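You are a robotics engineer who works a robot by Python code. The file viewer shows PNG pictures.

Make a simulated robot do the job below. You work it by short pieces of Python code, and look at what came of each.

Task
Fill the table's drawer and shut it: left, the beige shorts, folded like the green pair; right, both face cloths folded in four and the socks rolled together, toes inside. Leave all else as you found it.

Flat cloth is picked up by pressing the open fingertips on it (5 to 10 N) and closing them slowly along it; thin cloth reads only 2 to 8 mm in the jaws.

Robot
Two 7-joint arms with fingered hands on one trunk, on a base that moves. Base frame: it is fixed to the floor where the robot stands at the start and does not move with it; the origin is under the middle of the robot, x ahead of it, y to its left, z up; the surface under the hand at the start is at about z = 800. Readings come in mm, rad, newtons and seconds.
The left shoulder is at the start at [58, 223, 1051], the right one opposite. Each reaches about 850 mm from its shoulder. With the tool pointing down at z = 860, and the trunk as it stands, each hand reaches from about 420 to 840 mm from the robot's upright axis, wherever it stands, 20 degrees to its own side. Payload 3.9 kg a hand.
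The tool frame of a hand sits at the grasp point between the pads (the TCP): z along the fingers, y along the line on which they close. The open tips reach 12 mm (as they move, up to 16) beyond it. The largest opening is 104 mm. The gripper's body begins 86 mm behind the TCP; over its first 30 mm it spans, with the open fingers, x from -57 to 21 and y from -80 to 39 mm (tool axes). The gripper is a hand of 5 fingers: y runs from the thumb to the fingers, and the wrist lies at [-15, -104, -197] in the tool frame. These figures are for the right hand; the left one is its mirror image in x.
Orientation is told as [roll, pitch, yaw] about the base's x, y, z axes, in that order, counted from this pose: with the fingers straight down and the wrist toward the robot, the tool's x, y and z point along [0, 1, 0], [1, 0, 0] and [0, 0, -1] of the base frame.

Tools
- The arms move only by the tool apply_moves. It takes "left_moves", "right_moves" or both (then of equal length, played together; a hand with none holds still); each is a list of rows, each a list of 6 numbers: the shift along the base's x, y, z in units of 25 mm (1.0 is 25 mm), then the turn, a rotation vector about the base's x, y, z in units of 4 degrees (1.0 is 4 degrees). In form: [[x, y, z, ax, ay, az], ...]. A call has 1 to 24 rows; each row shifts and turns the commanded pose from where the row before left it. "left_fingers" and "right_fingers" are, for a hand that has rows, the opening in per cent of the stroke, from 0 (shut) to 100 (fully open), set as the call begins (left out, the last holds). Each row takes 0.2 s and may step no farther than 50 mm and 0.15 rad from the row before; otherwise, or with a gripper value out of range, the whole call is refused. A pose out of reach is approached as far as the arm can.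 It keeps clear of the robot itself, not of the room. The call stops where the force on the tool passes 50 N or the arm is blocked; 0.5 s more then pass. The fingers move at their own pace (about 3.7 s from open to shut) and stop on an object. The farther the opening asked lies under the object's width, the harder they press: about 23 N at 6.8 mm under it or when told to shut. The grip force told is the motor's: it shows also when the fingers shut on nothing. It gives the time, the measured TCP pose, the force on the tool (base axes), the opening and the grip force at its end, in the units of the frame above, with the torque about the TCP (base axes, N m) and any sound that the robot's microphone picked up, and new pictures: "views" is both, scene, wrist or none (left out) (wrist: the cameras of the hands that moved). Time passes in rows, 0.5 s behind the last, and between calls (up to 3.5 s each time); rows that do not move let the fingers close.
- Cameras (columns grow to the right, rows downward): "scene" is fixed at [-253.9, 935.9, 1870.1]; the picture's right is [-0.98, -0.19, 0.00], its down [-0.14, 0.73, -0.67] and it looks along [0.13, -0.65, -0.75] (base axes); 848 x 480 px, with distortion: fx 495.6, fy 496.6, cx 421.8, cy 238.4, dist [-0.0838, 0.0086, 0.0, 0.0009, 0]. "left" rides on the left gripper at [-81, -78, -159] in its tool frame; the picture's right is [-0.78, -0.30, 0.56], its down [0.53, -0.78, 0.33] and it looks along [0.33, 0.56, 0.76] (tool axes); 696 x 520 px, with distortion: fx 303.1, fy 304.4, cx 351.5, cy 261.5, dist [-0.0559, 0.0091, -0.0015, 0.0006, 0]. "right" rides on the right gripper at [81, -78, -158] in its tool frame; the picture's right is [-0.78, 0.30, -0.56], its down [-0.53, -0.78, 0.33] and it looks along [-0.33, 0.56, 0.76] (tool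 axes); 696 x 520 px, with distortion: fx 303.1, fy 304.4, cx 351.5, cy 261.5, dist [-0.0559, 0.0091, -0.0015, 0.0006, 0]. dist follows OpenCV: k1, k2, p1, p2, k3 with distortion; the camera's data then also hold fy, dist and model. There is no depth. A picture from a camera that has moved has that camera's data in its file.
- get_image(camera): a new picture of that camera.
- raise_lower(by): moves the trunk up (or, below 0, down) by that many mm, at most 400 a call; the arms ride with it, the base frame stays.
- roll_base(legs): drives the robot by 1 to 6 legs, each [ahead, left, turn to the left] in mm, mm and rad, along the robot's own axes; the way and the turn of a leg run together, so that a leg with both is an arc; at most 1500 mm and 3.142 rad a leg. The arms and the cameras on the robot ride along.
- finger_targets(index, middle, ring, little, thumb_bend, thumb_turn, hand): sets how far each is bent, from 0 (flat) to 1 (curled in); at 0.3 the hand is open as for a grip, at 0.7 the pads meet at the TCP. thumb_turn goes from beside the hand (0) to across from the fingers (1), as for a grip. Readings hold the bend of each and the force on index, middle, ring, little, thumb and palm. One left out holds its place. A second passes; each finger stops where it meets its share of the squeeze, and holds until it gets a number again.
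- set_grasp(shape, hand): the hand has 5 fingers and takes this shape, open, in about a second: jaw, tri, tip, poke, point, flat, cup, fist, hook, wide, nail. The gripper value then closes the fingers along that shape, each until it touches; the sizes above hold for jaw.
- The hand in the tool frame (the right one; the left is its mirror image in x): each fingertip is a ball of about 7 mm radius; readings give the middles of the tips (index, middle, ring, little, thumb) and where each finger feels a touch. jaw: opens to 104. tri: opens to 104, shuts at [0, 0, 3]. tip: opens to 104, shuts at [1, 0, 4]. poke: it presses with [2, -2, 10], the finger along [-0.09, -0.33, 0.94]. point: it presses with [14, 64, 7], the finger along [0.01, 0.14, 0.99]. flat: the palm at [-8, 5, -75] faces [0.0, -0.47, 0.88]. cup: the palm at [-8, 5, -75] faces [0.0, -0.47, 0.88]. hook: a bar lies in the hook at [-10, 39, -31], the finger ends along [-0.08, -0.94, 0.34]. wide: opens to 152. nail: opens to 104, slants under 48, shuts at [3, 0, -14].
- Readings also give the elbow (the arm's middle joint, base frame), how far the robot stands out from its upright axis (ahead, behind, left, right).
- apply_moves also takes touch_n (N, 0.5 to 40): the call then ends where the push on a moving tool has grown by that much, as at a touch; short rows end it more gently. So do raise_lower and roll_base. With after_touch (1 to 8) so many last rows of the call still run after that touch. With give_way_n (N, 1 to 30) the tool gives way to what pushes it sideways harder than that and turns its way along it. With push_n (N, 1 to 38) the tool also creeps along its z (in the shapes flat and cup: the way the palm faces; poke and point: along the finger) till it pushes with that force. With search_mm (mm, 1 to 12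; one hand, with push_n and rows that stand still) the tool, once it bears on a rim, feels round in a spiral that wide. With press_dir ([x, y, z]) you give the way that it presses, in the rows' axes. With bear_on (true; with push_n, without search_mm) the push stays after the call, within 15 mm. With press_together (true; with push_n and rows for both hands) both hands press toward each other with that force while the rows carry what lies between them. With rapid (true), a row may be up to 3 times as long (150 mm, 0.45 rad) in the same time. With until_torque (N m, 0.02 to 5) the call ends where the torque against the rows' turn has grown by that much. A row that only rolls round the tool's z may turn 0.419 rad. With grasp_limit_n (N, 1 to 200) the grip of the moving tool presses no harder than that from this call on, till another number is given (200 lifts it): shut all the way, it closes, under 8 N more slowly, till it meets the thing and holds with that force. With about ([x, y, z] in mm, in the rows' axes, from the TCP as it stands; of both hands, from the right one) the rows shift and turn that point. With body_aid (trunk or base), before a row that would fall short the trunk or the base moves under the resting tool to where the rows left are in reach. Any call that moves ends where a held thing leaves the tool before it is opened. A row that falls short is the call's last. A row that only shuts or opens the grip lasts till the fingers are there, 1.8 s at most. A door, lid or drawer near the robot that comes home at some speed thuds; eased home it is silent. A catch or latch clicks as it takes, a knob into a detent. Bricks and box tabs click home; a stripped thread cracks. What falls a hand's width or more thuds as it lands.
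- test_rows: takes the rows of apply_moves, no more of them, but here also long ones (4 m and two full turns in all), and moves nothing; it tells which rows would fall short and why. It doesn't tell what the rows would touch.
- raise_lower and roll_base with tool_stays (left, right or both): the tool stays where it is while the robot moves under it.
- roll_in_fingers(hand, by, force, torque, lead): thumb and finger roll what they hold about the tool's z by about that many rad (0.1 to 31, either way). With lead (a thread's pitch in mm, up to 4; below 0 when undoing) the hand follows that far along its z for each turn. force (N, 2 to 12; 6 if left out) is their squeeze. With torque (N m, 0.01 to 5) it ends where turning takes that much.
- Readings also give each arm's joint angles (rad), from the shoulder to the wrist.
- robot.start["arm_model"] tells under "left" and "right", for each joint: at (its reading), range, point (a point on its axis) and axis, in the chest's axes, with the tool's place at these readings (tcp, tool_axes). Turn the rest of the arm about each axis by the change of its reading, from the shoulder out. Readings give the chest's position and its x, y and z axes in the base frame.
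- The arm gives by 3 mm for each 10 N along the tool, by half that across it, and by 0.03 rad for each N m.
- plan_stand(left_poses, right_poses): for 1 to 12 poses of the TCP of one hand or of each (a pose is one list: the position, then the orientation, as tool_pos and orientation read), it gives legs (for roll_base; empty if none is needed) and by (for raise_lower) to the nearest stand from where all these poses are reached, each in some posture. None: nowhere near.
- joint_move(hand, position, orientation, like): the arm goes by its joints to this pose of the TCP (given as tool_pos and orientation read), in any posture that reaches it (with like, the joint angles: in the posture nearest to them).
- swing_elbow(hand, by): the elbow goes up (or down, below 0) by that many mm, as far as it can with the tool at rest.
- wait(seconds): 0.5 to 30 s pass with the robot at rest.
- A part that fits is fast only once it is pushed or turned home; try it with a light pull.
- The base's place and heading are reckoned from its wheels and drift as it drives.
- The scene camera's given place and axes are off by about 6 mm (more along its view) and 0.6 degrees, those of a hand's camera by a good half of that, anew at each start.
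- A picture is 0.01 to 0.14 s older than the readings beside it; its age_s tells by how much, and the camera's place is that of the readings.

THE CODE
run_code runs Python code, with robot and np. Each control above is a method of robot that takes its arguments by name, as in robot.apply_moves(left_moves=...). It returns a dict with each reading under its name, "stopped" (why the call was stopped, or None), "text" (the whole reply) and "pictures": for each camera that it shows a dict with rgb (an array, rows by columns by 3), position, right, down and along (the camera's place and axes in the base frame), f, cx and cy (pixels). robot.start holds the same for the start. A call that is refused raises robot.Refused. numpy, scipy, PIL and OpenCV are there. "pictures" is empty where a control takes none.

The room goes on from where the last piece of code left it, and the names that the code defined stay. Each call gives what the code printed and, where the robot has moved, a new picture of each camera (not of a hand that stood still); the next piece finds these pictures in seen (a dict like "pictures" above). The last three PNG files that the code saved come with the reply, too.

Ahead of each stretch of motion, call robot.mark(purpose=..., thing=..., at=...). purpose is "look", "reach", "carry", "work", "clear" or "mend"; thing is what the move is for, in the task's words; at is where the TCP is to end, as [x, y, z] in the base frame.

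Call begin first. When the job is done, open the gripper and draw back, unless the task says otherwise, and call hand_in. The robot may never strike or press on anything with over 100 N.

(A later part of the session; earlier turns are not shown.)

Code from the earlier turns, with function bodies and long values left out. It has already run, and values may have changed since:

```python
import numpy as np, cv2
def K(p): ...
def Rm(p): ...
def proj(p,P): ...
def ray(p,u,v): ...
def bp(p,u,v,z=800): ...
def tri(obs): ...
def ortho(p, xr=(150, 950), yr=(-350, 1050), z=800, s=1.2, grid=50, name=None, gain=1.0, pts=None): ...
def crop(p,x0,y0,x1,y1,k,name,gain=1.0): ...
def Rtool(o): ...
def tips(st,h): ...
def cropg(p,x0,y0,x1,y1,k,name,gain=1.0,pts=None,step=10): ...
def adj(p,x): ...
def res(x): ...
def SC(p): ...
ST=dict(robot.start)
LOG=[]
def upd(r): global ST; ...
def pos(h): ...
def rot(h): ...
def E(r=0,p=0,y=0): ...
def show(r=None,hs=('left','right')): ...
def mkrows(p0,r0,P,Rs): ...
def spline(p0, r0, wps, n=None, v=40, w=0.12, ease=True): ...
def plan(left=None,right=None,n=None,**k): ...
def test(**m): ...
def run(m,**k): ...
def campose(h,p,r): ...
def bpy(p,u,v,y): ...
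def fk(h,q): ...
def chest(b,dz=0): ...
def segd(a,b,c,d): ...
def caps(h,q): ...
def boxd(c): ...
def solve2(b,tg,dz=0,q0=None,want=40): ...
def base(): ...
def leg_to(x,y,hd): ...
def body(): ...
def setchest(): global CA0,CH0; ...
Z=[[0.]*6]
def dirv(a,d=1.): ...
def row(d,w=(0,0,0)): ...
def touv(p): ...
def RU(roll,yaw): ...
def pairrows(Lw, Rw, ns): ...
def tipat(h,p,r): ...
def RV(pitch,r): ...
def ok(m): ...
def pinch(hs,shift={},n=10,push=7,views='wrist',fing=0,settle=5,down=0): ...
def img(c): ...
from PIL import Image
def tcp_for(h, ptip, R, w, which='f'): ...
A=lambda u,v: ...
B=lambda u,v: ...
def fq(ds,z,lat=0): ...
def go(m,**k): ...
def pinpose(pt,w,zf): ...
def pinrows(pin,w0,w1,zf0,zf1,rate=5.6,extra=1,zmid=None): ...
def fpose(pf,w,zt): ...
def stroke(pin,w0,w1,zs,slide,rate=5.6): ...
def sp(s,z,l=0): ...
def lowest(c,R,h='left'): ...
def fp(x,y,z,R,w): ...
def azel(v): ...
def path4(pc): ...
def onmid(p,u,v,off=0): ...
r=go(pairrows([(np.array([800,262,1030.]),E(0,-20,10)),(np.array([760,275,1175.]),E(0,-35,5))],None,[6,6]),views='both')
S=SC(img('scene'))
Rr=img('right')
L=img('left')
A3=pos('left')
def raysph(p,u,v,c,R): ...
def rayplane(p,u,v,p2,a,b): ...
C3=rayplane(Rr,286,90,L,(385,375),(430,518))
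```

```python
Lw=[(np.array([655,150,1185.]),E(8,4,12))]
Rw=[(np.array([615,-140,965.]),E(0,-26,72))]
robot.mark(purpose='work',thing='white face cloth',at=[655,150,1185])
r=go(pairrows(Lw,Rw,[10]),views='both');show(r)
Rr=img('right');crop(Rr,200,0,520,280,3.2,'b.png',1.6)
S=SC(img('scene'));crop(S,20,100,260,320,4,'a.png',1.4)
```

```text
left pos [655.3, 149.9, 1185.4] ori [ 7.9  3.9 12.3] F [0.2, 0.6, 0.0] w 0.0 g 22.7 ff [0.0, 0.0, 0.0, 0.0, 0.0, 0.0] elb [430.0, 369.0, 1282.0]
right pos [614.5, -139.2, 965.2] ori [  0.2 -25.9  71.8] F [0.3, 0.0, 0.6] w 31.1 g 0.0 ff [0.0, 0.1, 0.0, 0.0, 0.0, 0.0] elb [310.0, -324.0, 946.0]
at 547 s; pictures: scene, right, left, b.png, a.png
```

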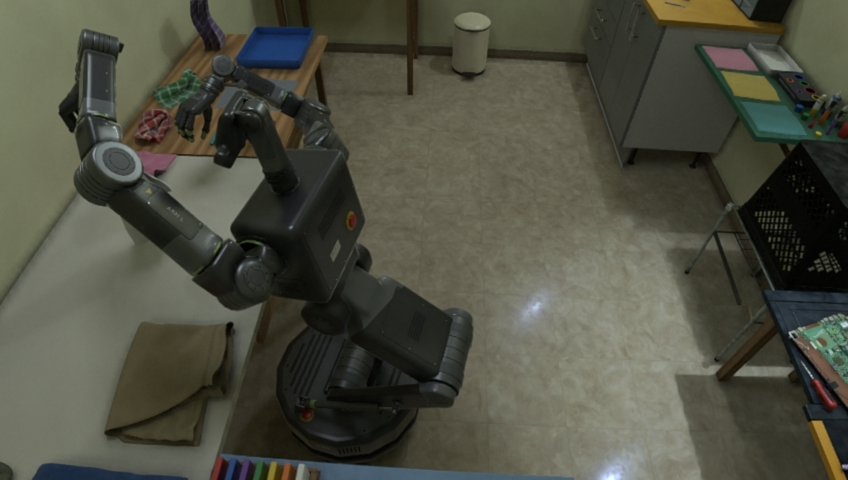

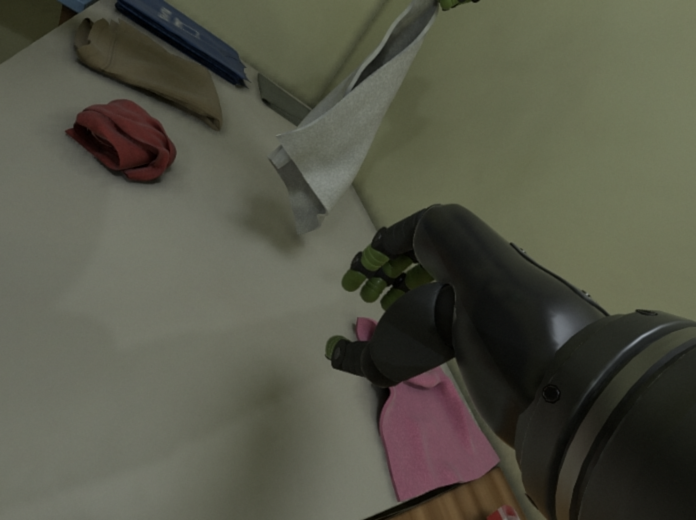

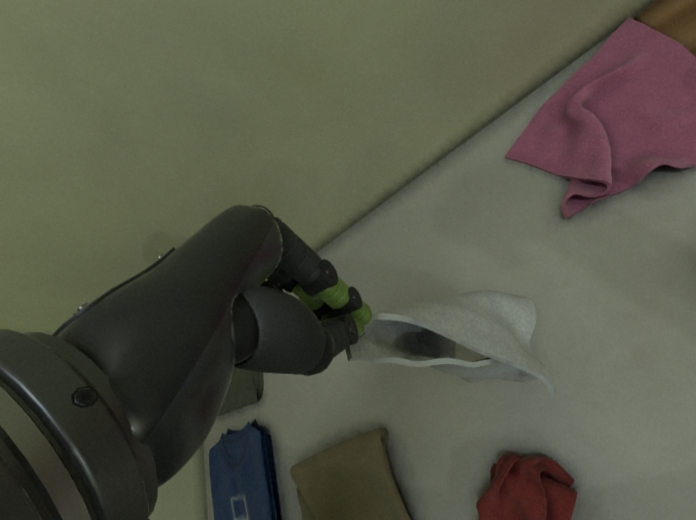

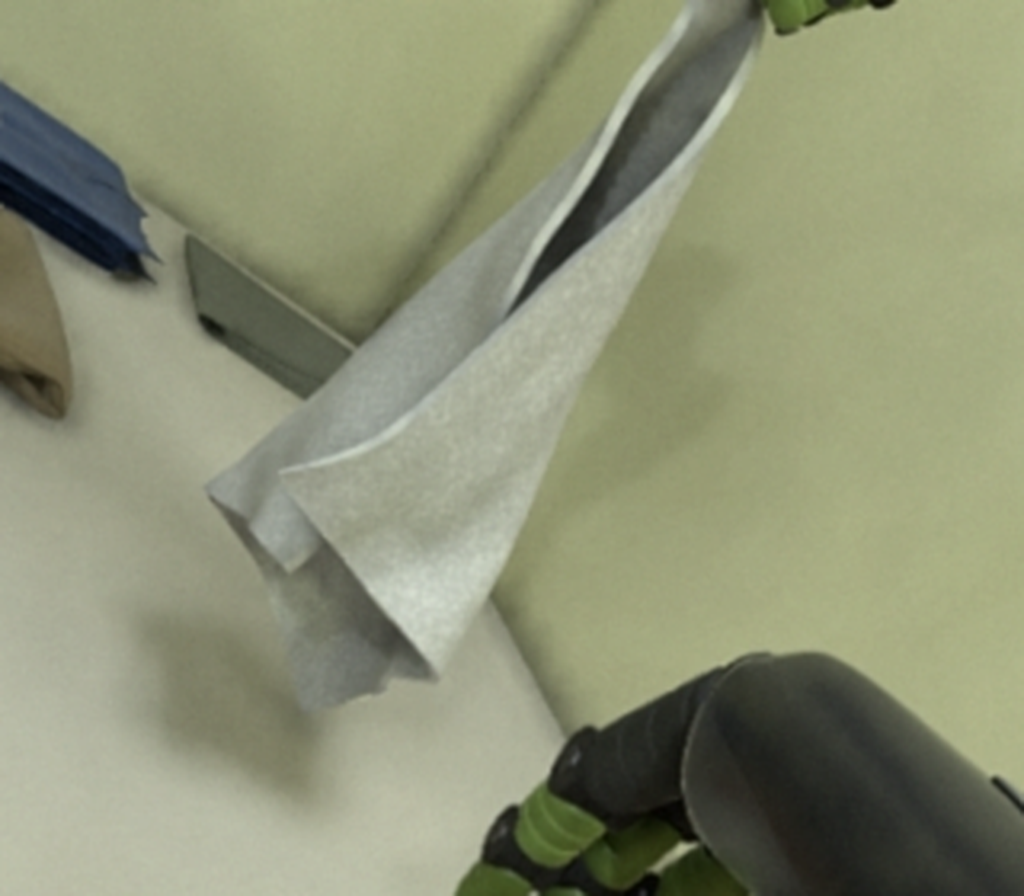

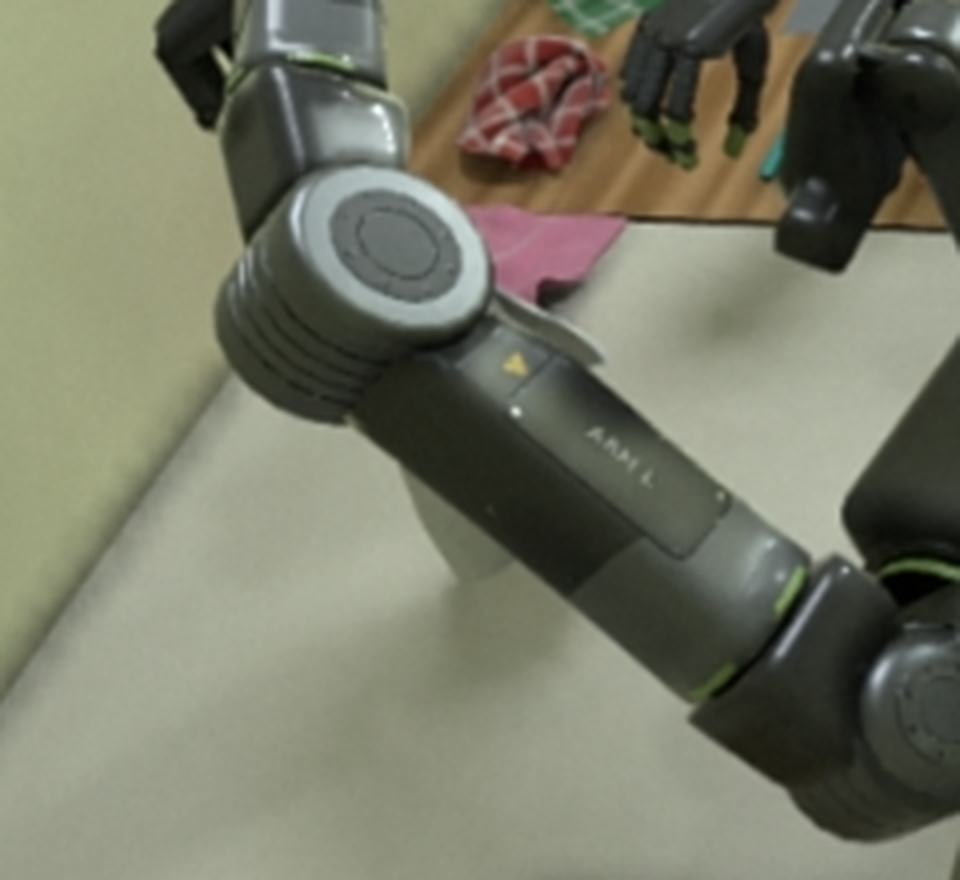

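```python
L=img('left');Rr=img('right')
crop(L,340,260,600,440,4,'a.png',1.6);crop(Rr,240,60,400,250,5,'b.png',1.6)
```

```text
at 551 s; pictures: a.png, b.png
```

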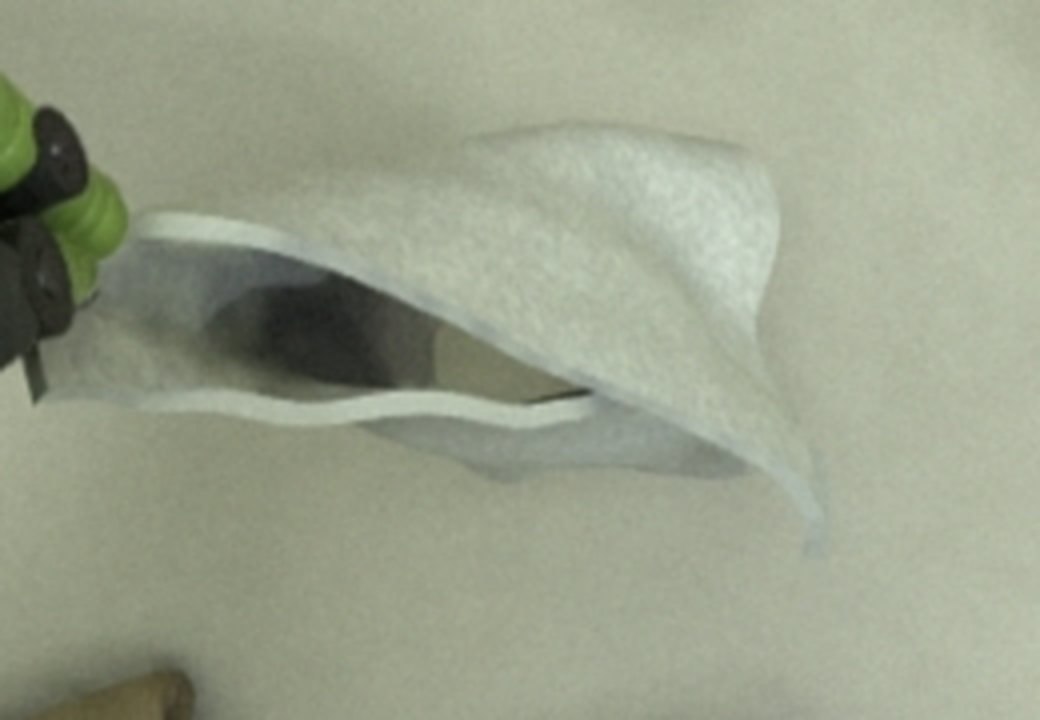

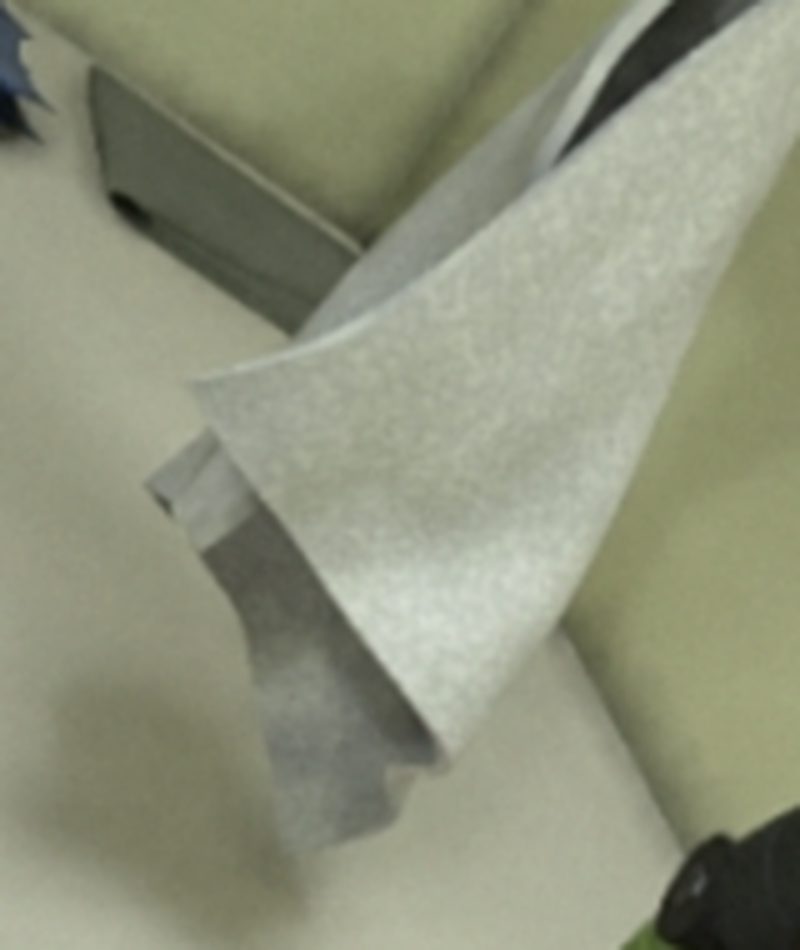

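```python
C3,e=tri([(L,543.7,397.5),(Rr,279,137)]);print('C',C3.round(),e,np.linalg.norm(C3-pos('left')))
E3,e=tri([(L,531,302),(Rr,330,213)]);print('E',E3.round(),e)
def curve3(p1,pts1,p2,pts2):
    # points of a curve in p1 matched to a polyline in p2
    P2=np.array(pts2,float);t=np.linspace(0,len(P2)-1,300);Q=np.stack([np.interp(t,np.arange(len(P2)),P2[:,k]) for k in (0,1)],1)
    out=[]
    for uv in pts1:
        rs=[tri([(p1,*uv),(p2,*q)]) for q in Q];i=int(np.argmin([r[1][0] for r in rs]));out.append((rs[i][0].round(),round(rs[i][1][0],1)))
    return out
pl=[(340+x/4,260+y/4) for x,y in [(140,228),(260,240),(370,280),(480,335),(590,385),(700,435),(780,480),(812,520),(815,550)]]
pr=[(240+x/5,60+y/5) for x,y in [(300,355),(400,295),(530,195),(650,85)]]
for o in curve3(Rr,pr,L,pl): print(o)
pl=[(340+x/4,260+y/4) for x,y in [(822,550),(820,480),(790,410),(755,340),(765,280),(778,215),(765,170)]]
pr=[(240+x/5,60+y/5) for x,y in [(240,465),(310,565),(380,665)]]
for o in curve3(Rr,pr,L,pl): print('low',o)
ims=[img('right') for k in range(3)]
Image.fromarray(np.hstack([i['rgb'][100:250,240:360] for i in ims])).resize((1080,450),Image.LANCZOS).save('a.png')
```

```text
C [576. 100. 963.] [5.282052523002236, 5.282052523002043] 241.18923433117908
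E [677.  81. 919.] [6.00707378033018, 6.007073780330172]
(array([601., 112., 978.]), 0.1)
(array([616., 126., 999.]), 0.0)
(array([ 632.,  136., 1035.]), 0.0)
(array([ 640.,  137., 1070.]), 0.0)
low (array([599.,  97., 953.]), 0.0)
low (array([627.,  99., 939.]), 0.0)
low (array([652.,  86., 931.]), 0.0)
at 553 s; pictures: a.png
```

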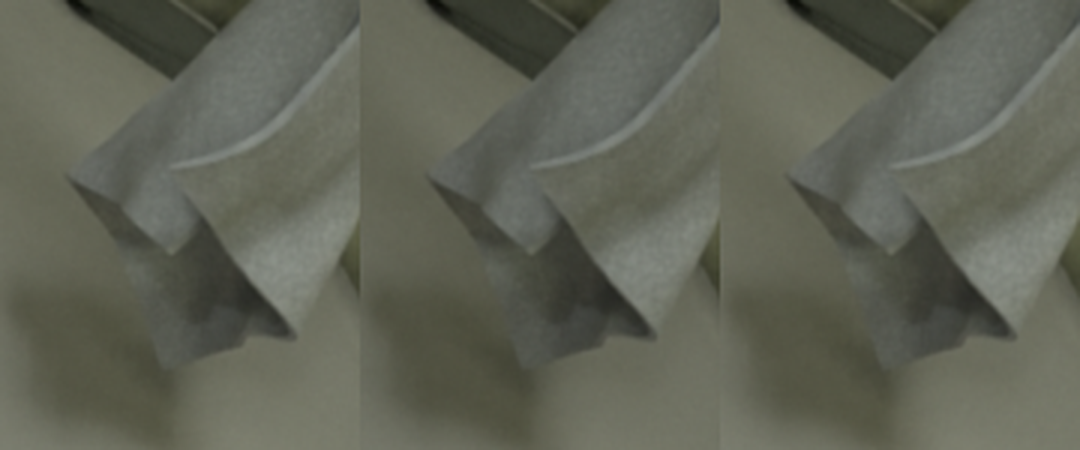

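```python
Lw=[(np.array([690,140,1160.]),E(6,2,12)),(np.array([697,240,1045.]),E(3,0,14)),(np.array([700,345,940.]),E(0,0,16)),(np.array([702,425,862.]),E(0,0,18))]
Rw=[(np.array([612,-135,965.]),E(0,-24,70)),(np.array([600,-90,960.]),E(0,-16,60)),(np.array([590,-10,950.]),E(0,-8,48)),(np.array([585,50,940.]),E(0,-3,40))]
robot.mark(purpose='work',thing='white face cloth',at=[702,425,862])
r=go(pairrows(Lw,Rw,[4,6,6,5]),views='both');show(r)
Rr=img('right');L=img('left')
ortho(Rr,(480,840),(20,480),810,2.2,name='a.png',gain=1.3)
```

```text
left pos [702.1, 425.4, 861.5] ori [-0.2  0.1 17.6] F [0.3, 0.2, 0.1] w 0.0 g 23.2 ff [0.0, 0.0, 0.1, 0.1, 0.0, 0.1] elb [415.0, 641.0, 1130.0]
right pos [585.5, 49.8, 939.4] ori [ 0.  -3.2 40.2] F [-0.6, -0.1, 0.7] w 31.1 g 0.1 ff [0.0, 0.1, 0.1, 0.0, 0.1, 0.0] elb [395.0, -270.0, 972.0]
at 558 s; pictures: scene, right, left, a.png
```

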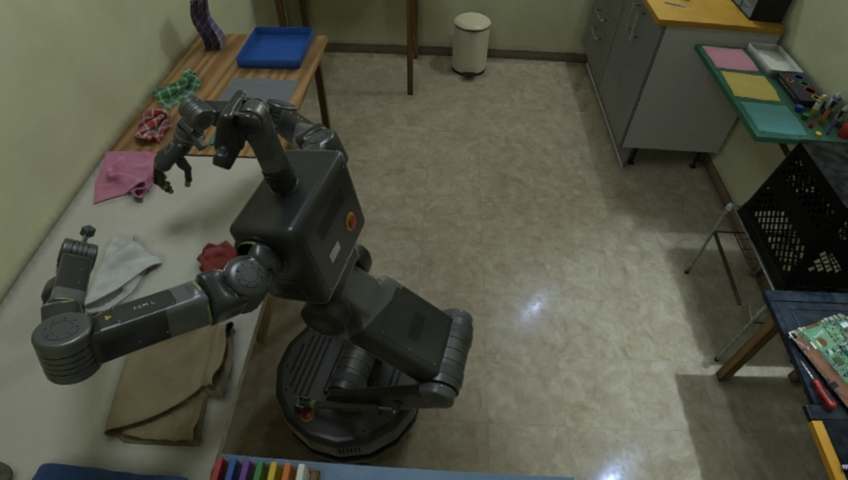

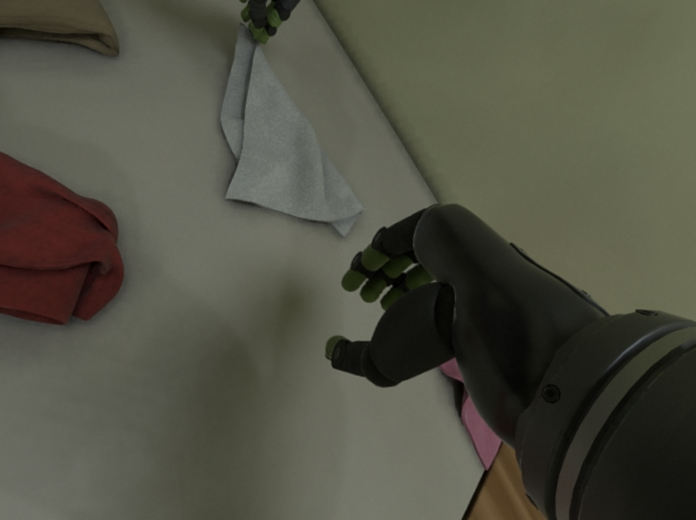

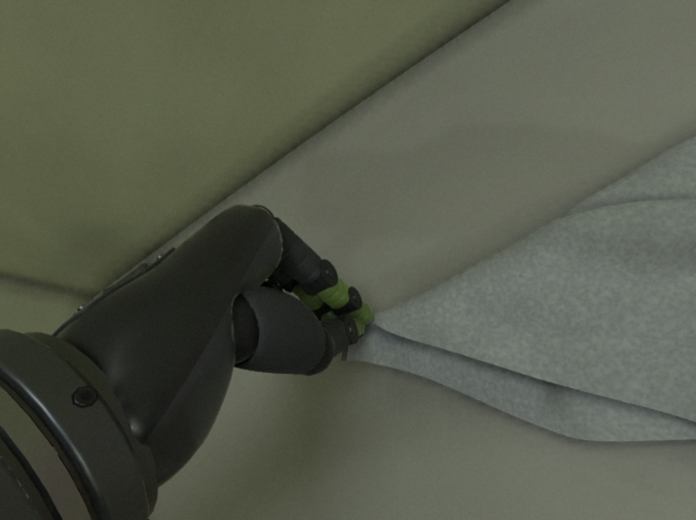

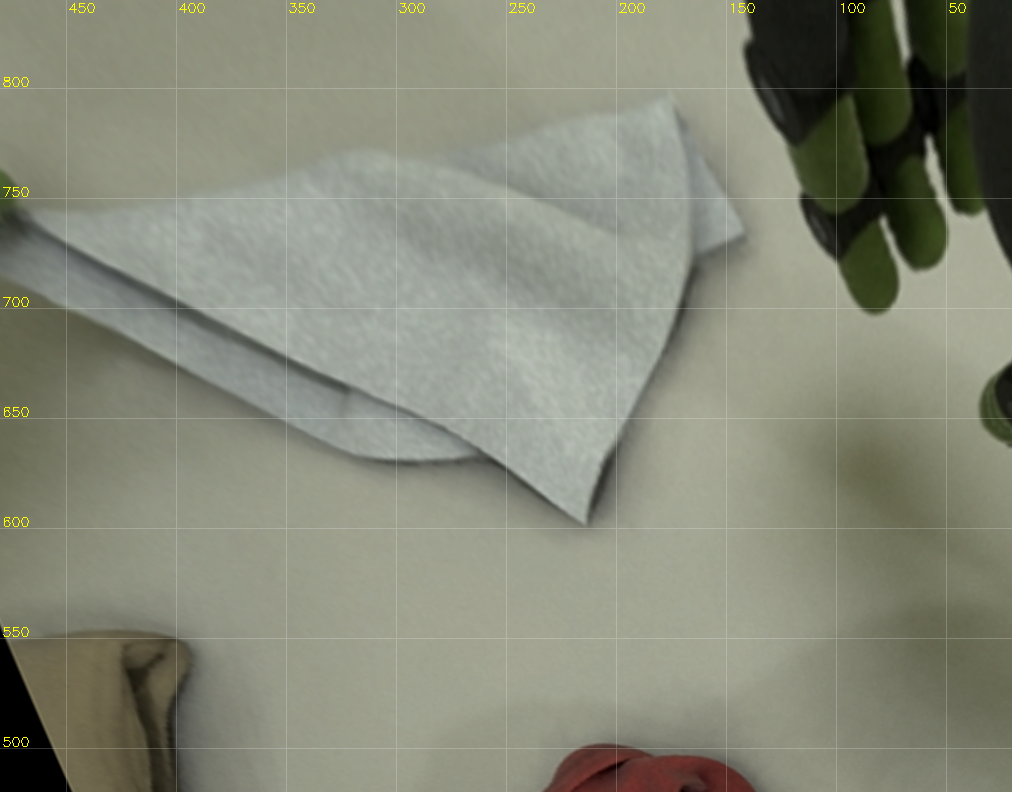

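```python
Rg=E(0,-6,17);pg=tcp_for('right',[626,224,811.5],Rg,26,'f');print(pg)
robot.mark(purpose='reach',thing='white face cloth',at=[float(a) for a in pg])
r=go(pairrows(None,[(pg+[-2,-25,55],E(0,-6,22)),(pg+[0,0,14],Rg)],[6,3]),right_fingers=25,views='wrist');show(r,['right'])
Rr=img('right');print(tips(ST,'right').round())
ortho(Rr,(560,720),(140,340),808,5,name='a.png',gain=1.3)
```

```text
[606.6288159  218.07763468 812.89025737]
right pos [606.7, 218.4, 827.4] ori [-0.1 -5.5 16.8] F [-0.2, -0.6, 1.0] w 26.0 g 0.0 ff [0.0, 0.1, 0.0, 0.1, 0.0, 0.0] elb [462.0, -118.0, 918.0]
[[624. 230. 826.]
 [629. 213. 826.]
 [635. 198. 829.]
 [639. 183. 842.]
 [587. 212. 822.]]
at 561 s; pictures: scene, right, a.png
```

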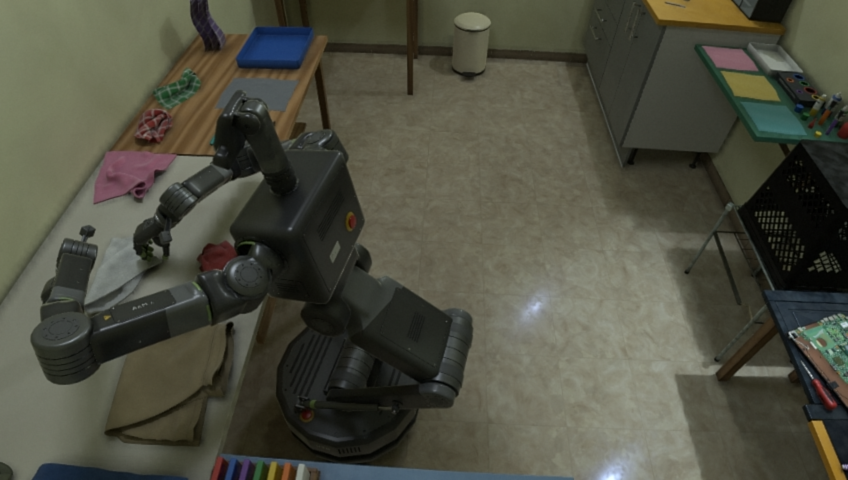

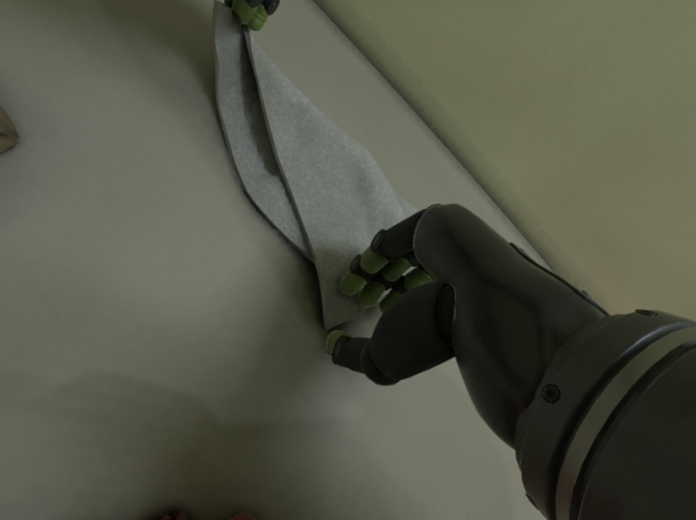

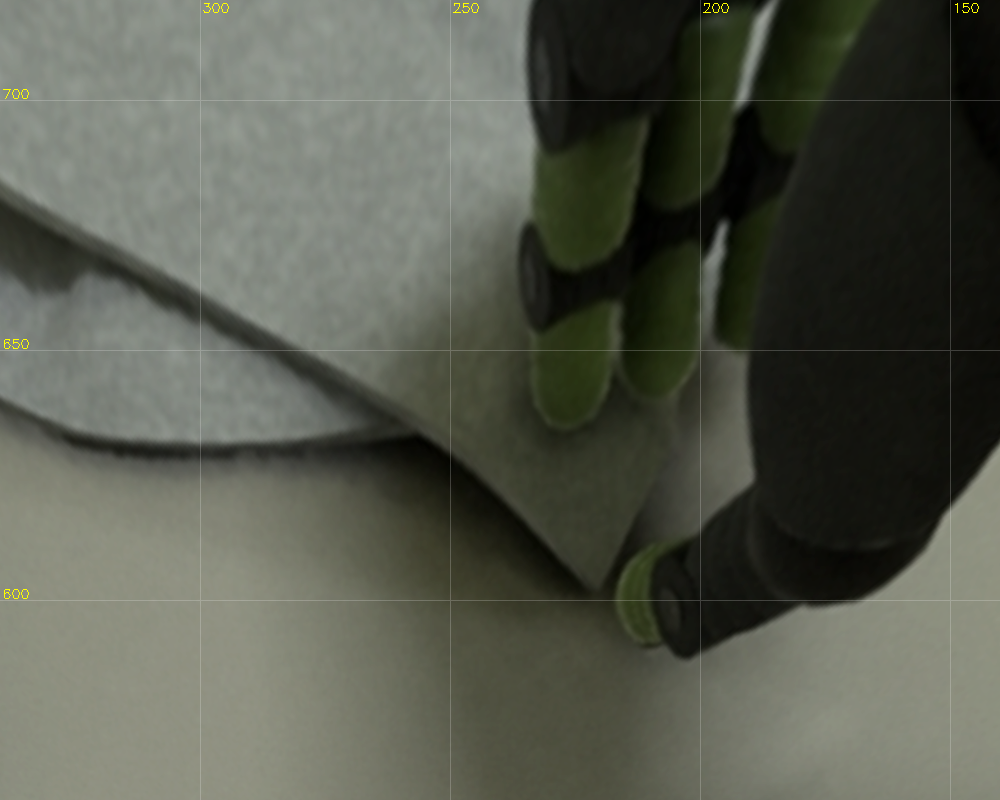

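```python
r=go(pairrows(None,[(np.array([603.5,220.5,815.]),Rg)],[3]))
r=pinch(['right'],shift={'right':dirv(197,10)},n=5,push=6,settle=4)
print(tips(ST,'right').round())
p=pos('right')
robot.mark(purpose='work',thing='white face cloth',at=[700,170,1120])
r=go(pairrows(None,[(p+[15,-5,60],E(0,0,17))],[4]),views='wrist');show(r,['right'])
```

```text
right pos [603.5, 220.3, 815.7] ori [-0.1 -6.5 16.9] F [0.1, -0.7, 5.9] w 25.5 g 0.0 ff [0.1, 0.0, 0.1, 0.0, 0.1, 0.1] elb [458.0, -119.0, 910.0]
right pos [592.9, 218.8, 815.7] ori [ 0.1 -6.6 17.2] F [-0.6, 1.7, 5.0] w 0.0 g 23.2 ff [0.0, 0.1, 0.0, 0.1, 0.0, 0.0] elb [456.0, -122.0, 907.0]
[[600. 225. 812.]
 [596. 208. 813.]
 [601. 194. 815.]
 [607. 178. 828.]
 [595. 220. 816.]]
right pos [608.7, 212.7, 873.5] ori [-0.2  0.1 17. ] F [-0.7, -0.3, 0.8] w 0.0 g 23.4 ff [0.0, 0.0, 0.1, 0.0, 0.0, 0.0] elb [478.0, -113.0, 962.0]
at 567 s; pictures: scene, right
```

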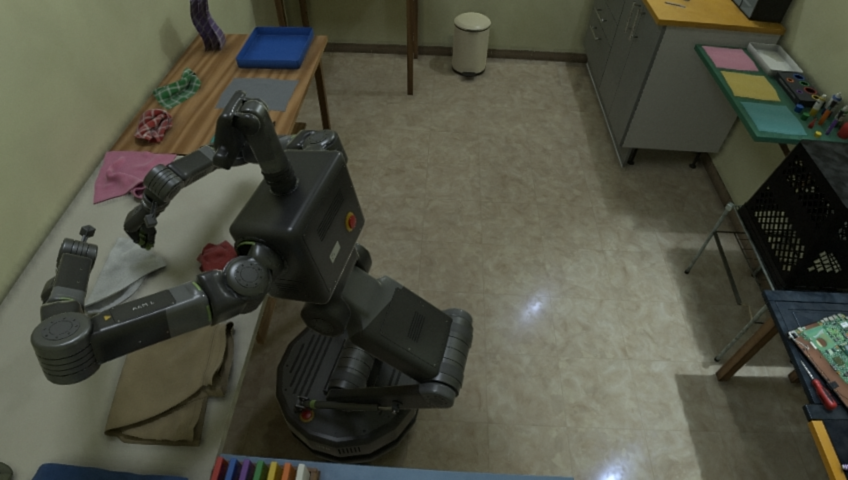

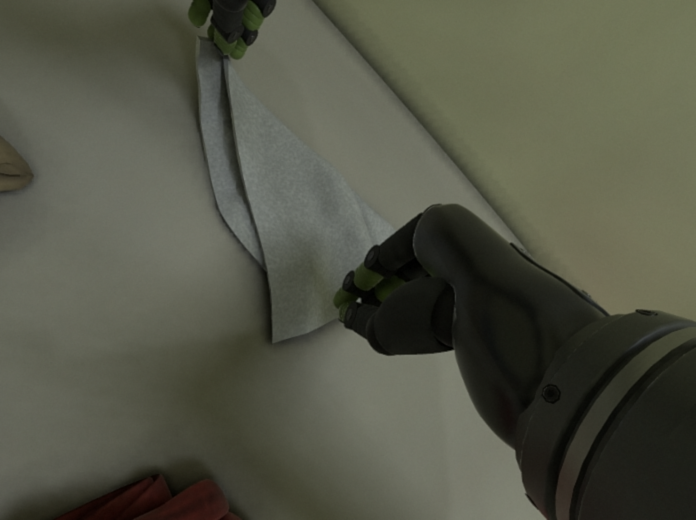

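```python
Rr=img('right');ortho(Rr,(540,740),(140,360),806,4.5,name='a.png',gain=1.4)
crop(Rr,200,200,400,380,5,'b.png',1.6)
```

```text
at 567 s; pictures: a.png, b.png
```

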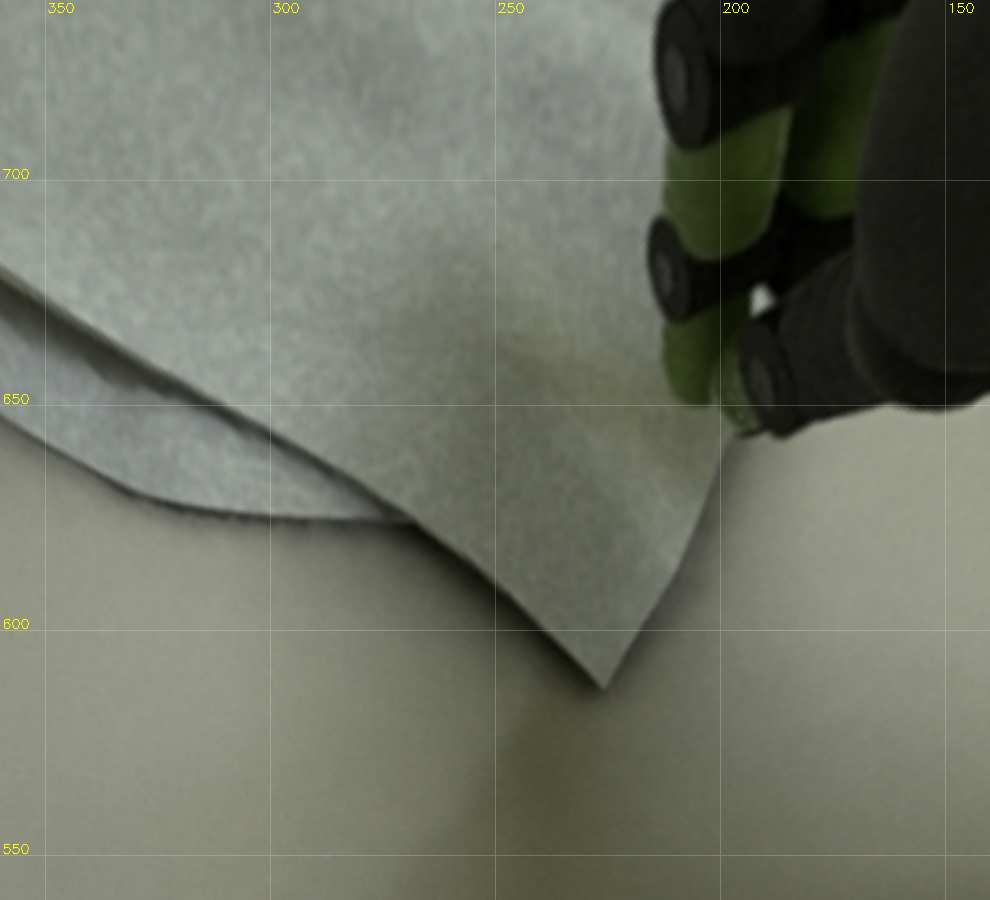

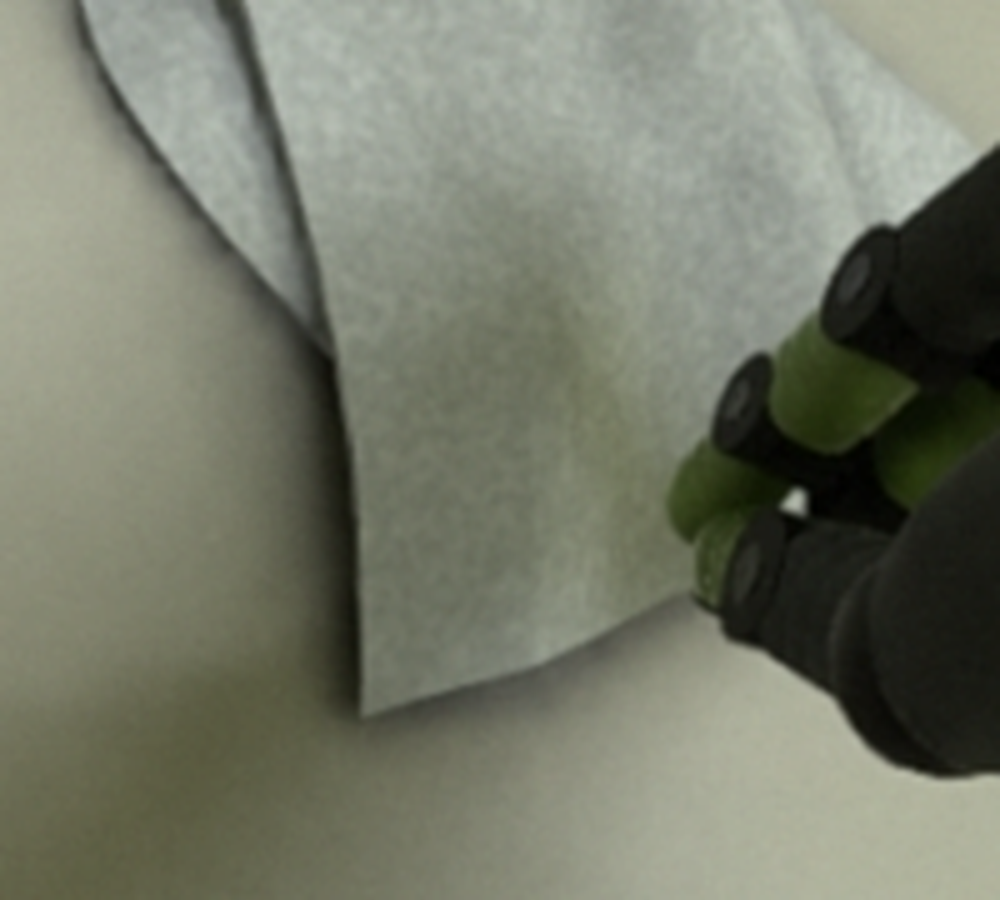

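```python
Rg=E(0,-11,4);pg=tcp_for('right',[617,237,815],Rg,24,'f');print(pg)
robot.mark(purpose='mend',thing='white face cloth',at=[float(a) for a in pg])
r=go(pairrows(None,[(pg+[0,-3,28],Rg),(pg+[0,0,4],Rg)],[5,3]),right_fingers=24);show(r,['right'])
r=upd(robot.apply_moves(right_moves=Z*6,push_n=4,press_dir=[0,0,-1],views='wrist'));show(r,['right'])
print(tips(ST,'right').round(1))
Rr=img('right');crop(Rr,260,240,420,400,6,'b.png',1.8)
```

```text
[597.72831153 235.65239226 814.81032423]
right pos [597.7, 235.6, 818.5] ori [  0.  -10.8   3.8] F [-0.5, -0.8, 2.3] w 25.5 g 0.0 ff [0.0, 0.1, 0.1, 0.1, 0.1, 0.0] elb [471.0, -85.0, 924.0]
right pos [597.9, 235.4, 816.4] ori [  0.  -10.8   3.8] F [-0.5, -0.8, 2.8] w 26.0 g 0.0 ff [0.0, 0.0, 0.0, 0.0, 0.0, 0.0] elb [470.0, -85.1, 923.0]
[[617.7 243.  816.7]
 [618.  225.3 816.2]
 [618.9 210.3 819.4]
 [619.6 195.  832.2]
 [578.8 234.4 809.6]]
at 570 s; pictures: scene, right, b.png
```

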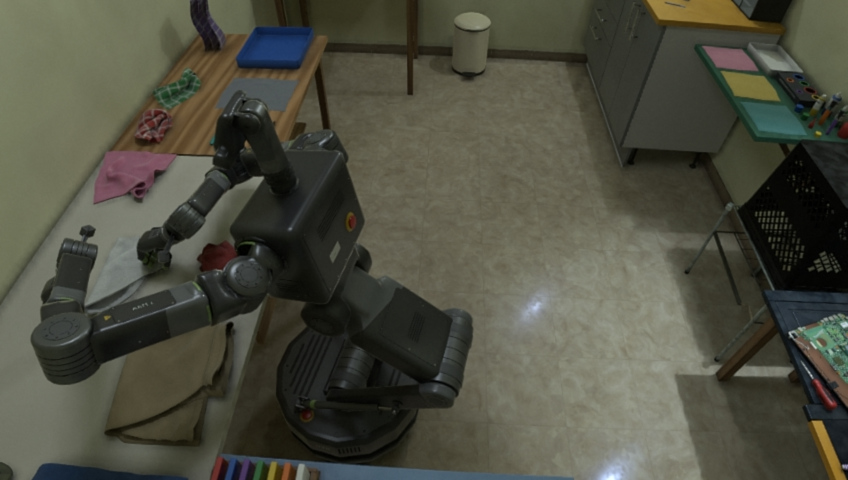

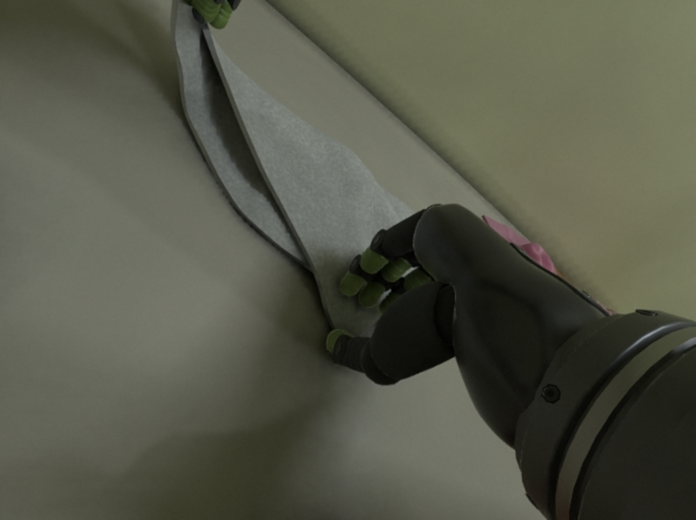

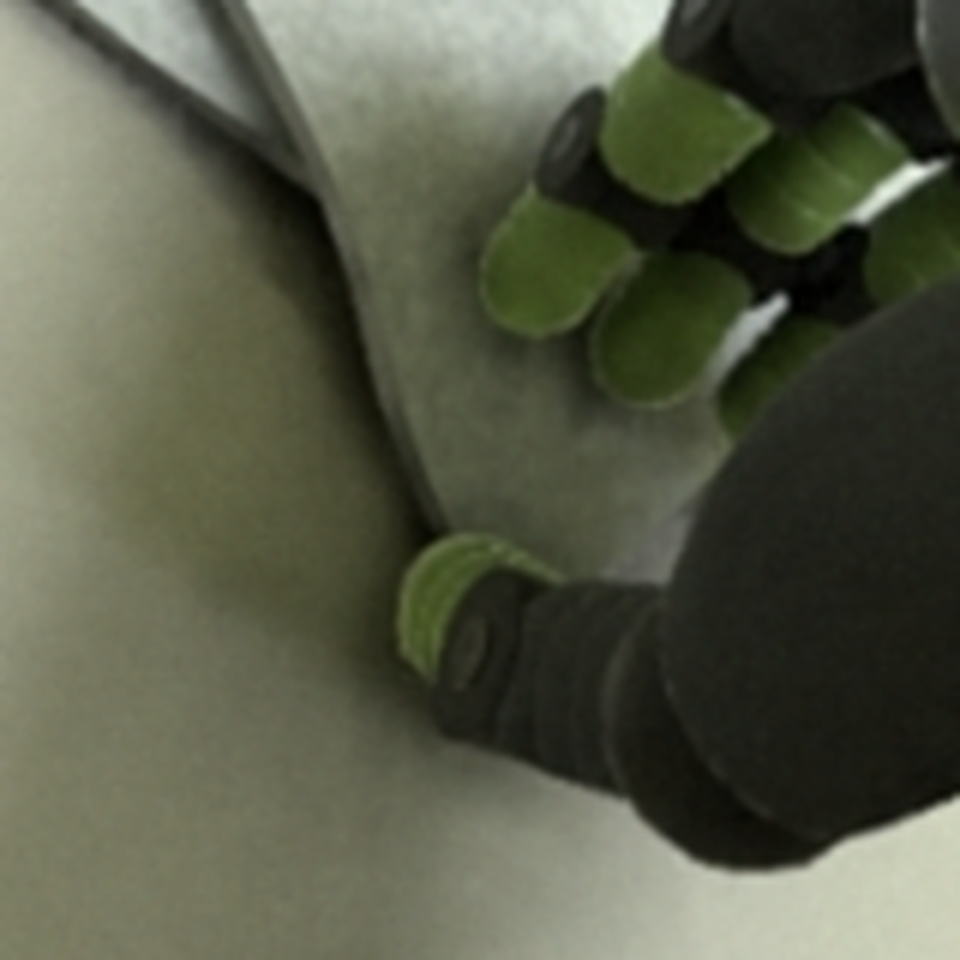

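```python
rows=[row((0,0,-2.2))]+Z*2
r=upd(robot.apply_moves(right_moves=rows));show(r,['right']);print(tips(ST,'right').round(1)[[0,1,4]])
rows=Z+[row((-10/5,-0.7/5,-1.8/5),(0,0,0))]*5+Z*4
r=upd(robot.apply_moves(right_moves=rows,right_fingers=0,views='wrist'));show(r,['right']);print(tips(ST,'right').round(1))
Rr=img('right');crop(Rr,260,240,420,400,6,'b.png',1.8)
```

```text
right pos [597.7, 235.4, 816.6] ori [  0.2 -10.9   3.8] F [-0.5, -0.1, 6.9] w 22.0 g 0.0 ff [0.0, 0.1, 0.0, 0.0, 3.7, 0.0] elb [470.0, -86.0, 922.0]
[[617.8 242.9 815. ]
 [617.8 225.3 816.4]
 [578.6 234.4 809.8]]
right pos [588.4, 234.8, 816.1] ori [  0.2 -11.2   3.7] F [1.4, -0.3, 10.0] w 0.0 g 23.2 ff [0.1, 0.0, 0.0, 0.0, 0.0, 0.0] elb [469.0, -85.0, 919.0]
[[593.7 243.5 813.1]
 [594.3 224.7 813.1]
 [590.3 207.2 815.1]
 [591.8 192.1 828.3]
 [596.2 235.  817.5]]
at 574 s; pictures: scene, right, b.png
```

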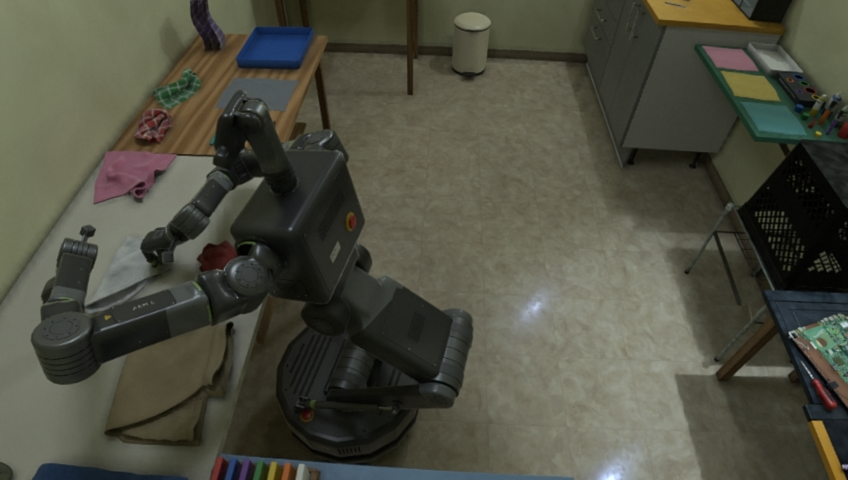

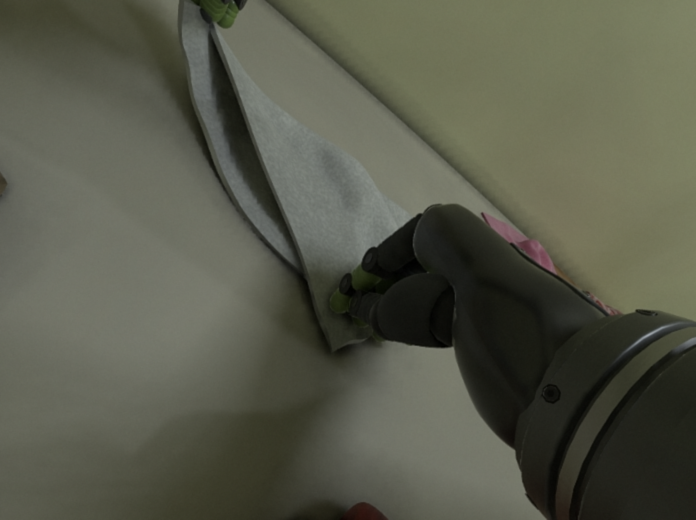

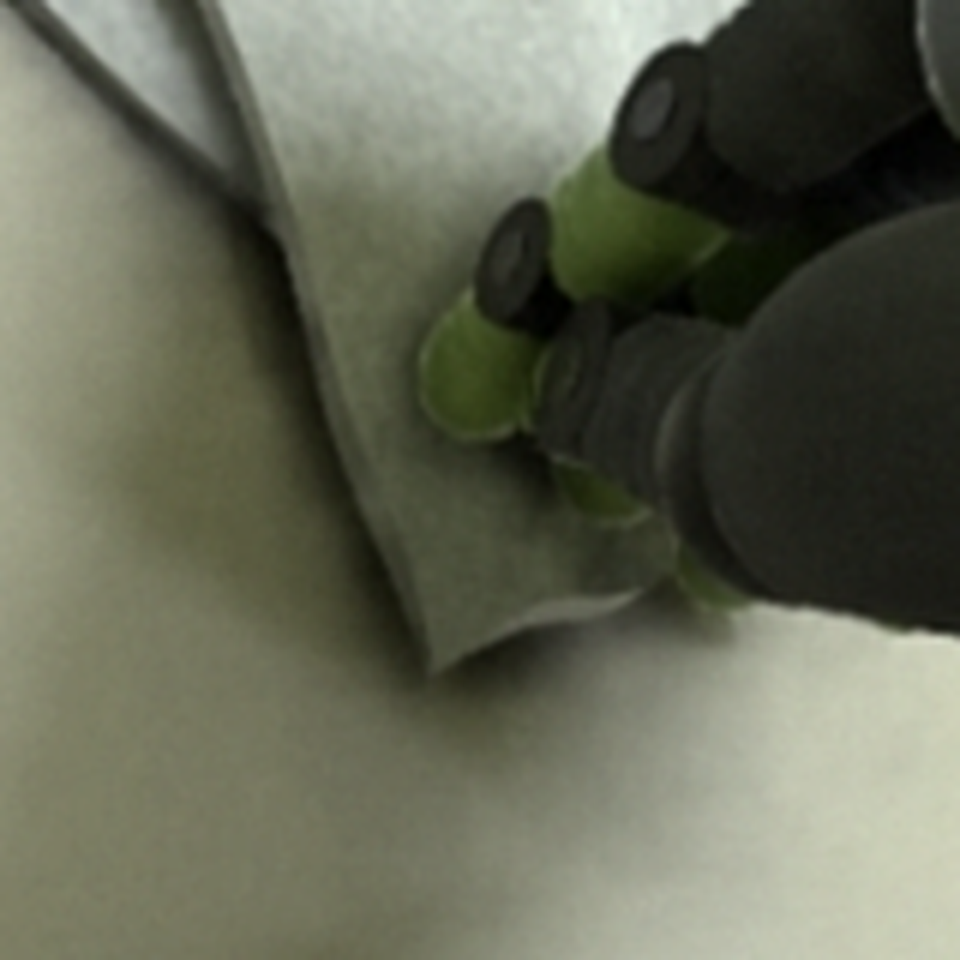

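```python
ortho(Rr,(520,720),(140,360),806,4.5,name='a.png',gain=1.5)
S=SC(img('scene'));crop(S,70,210,200,320,7,'b.png',1.4)
print(LOG[-1][:0]);print(ST['right_width'],ST['right_finger forces'])
```

```text
0.0 [0.1, 0.0, 0.0, 0.0, 0.0, 0.0]
at 574 s; pictures: a.png, b.png
```

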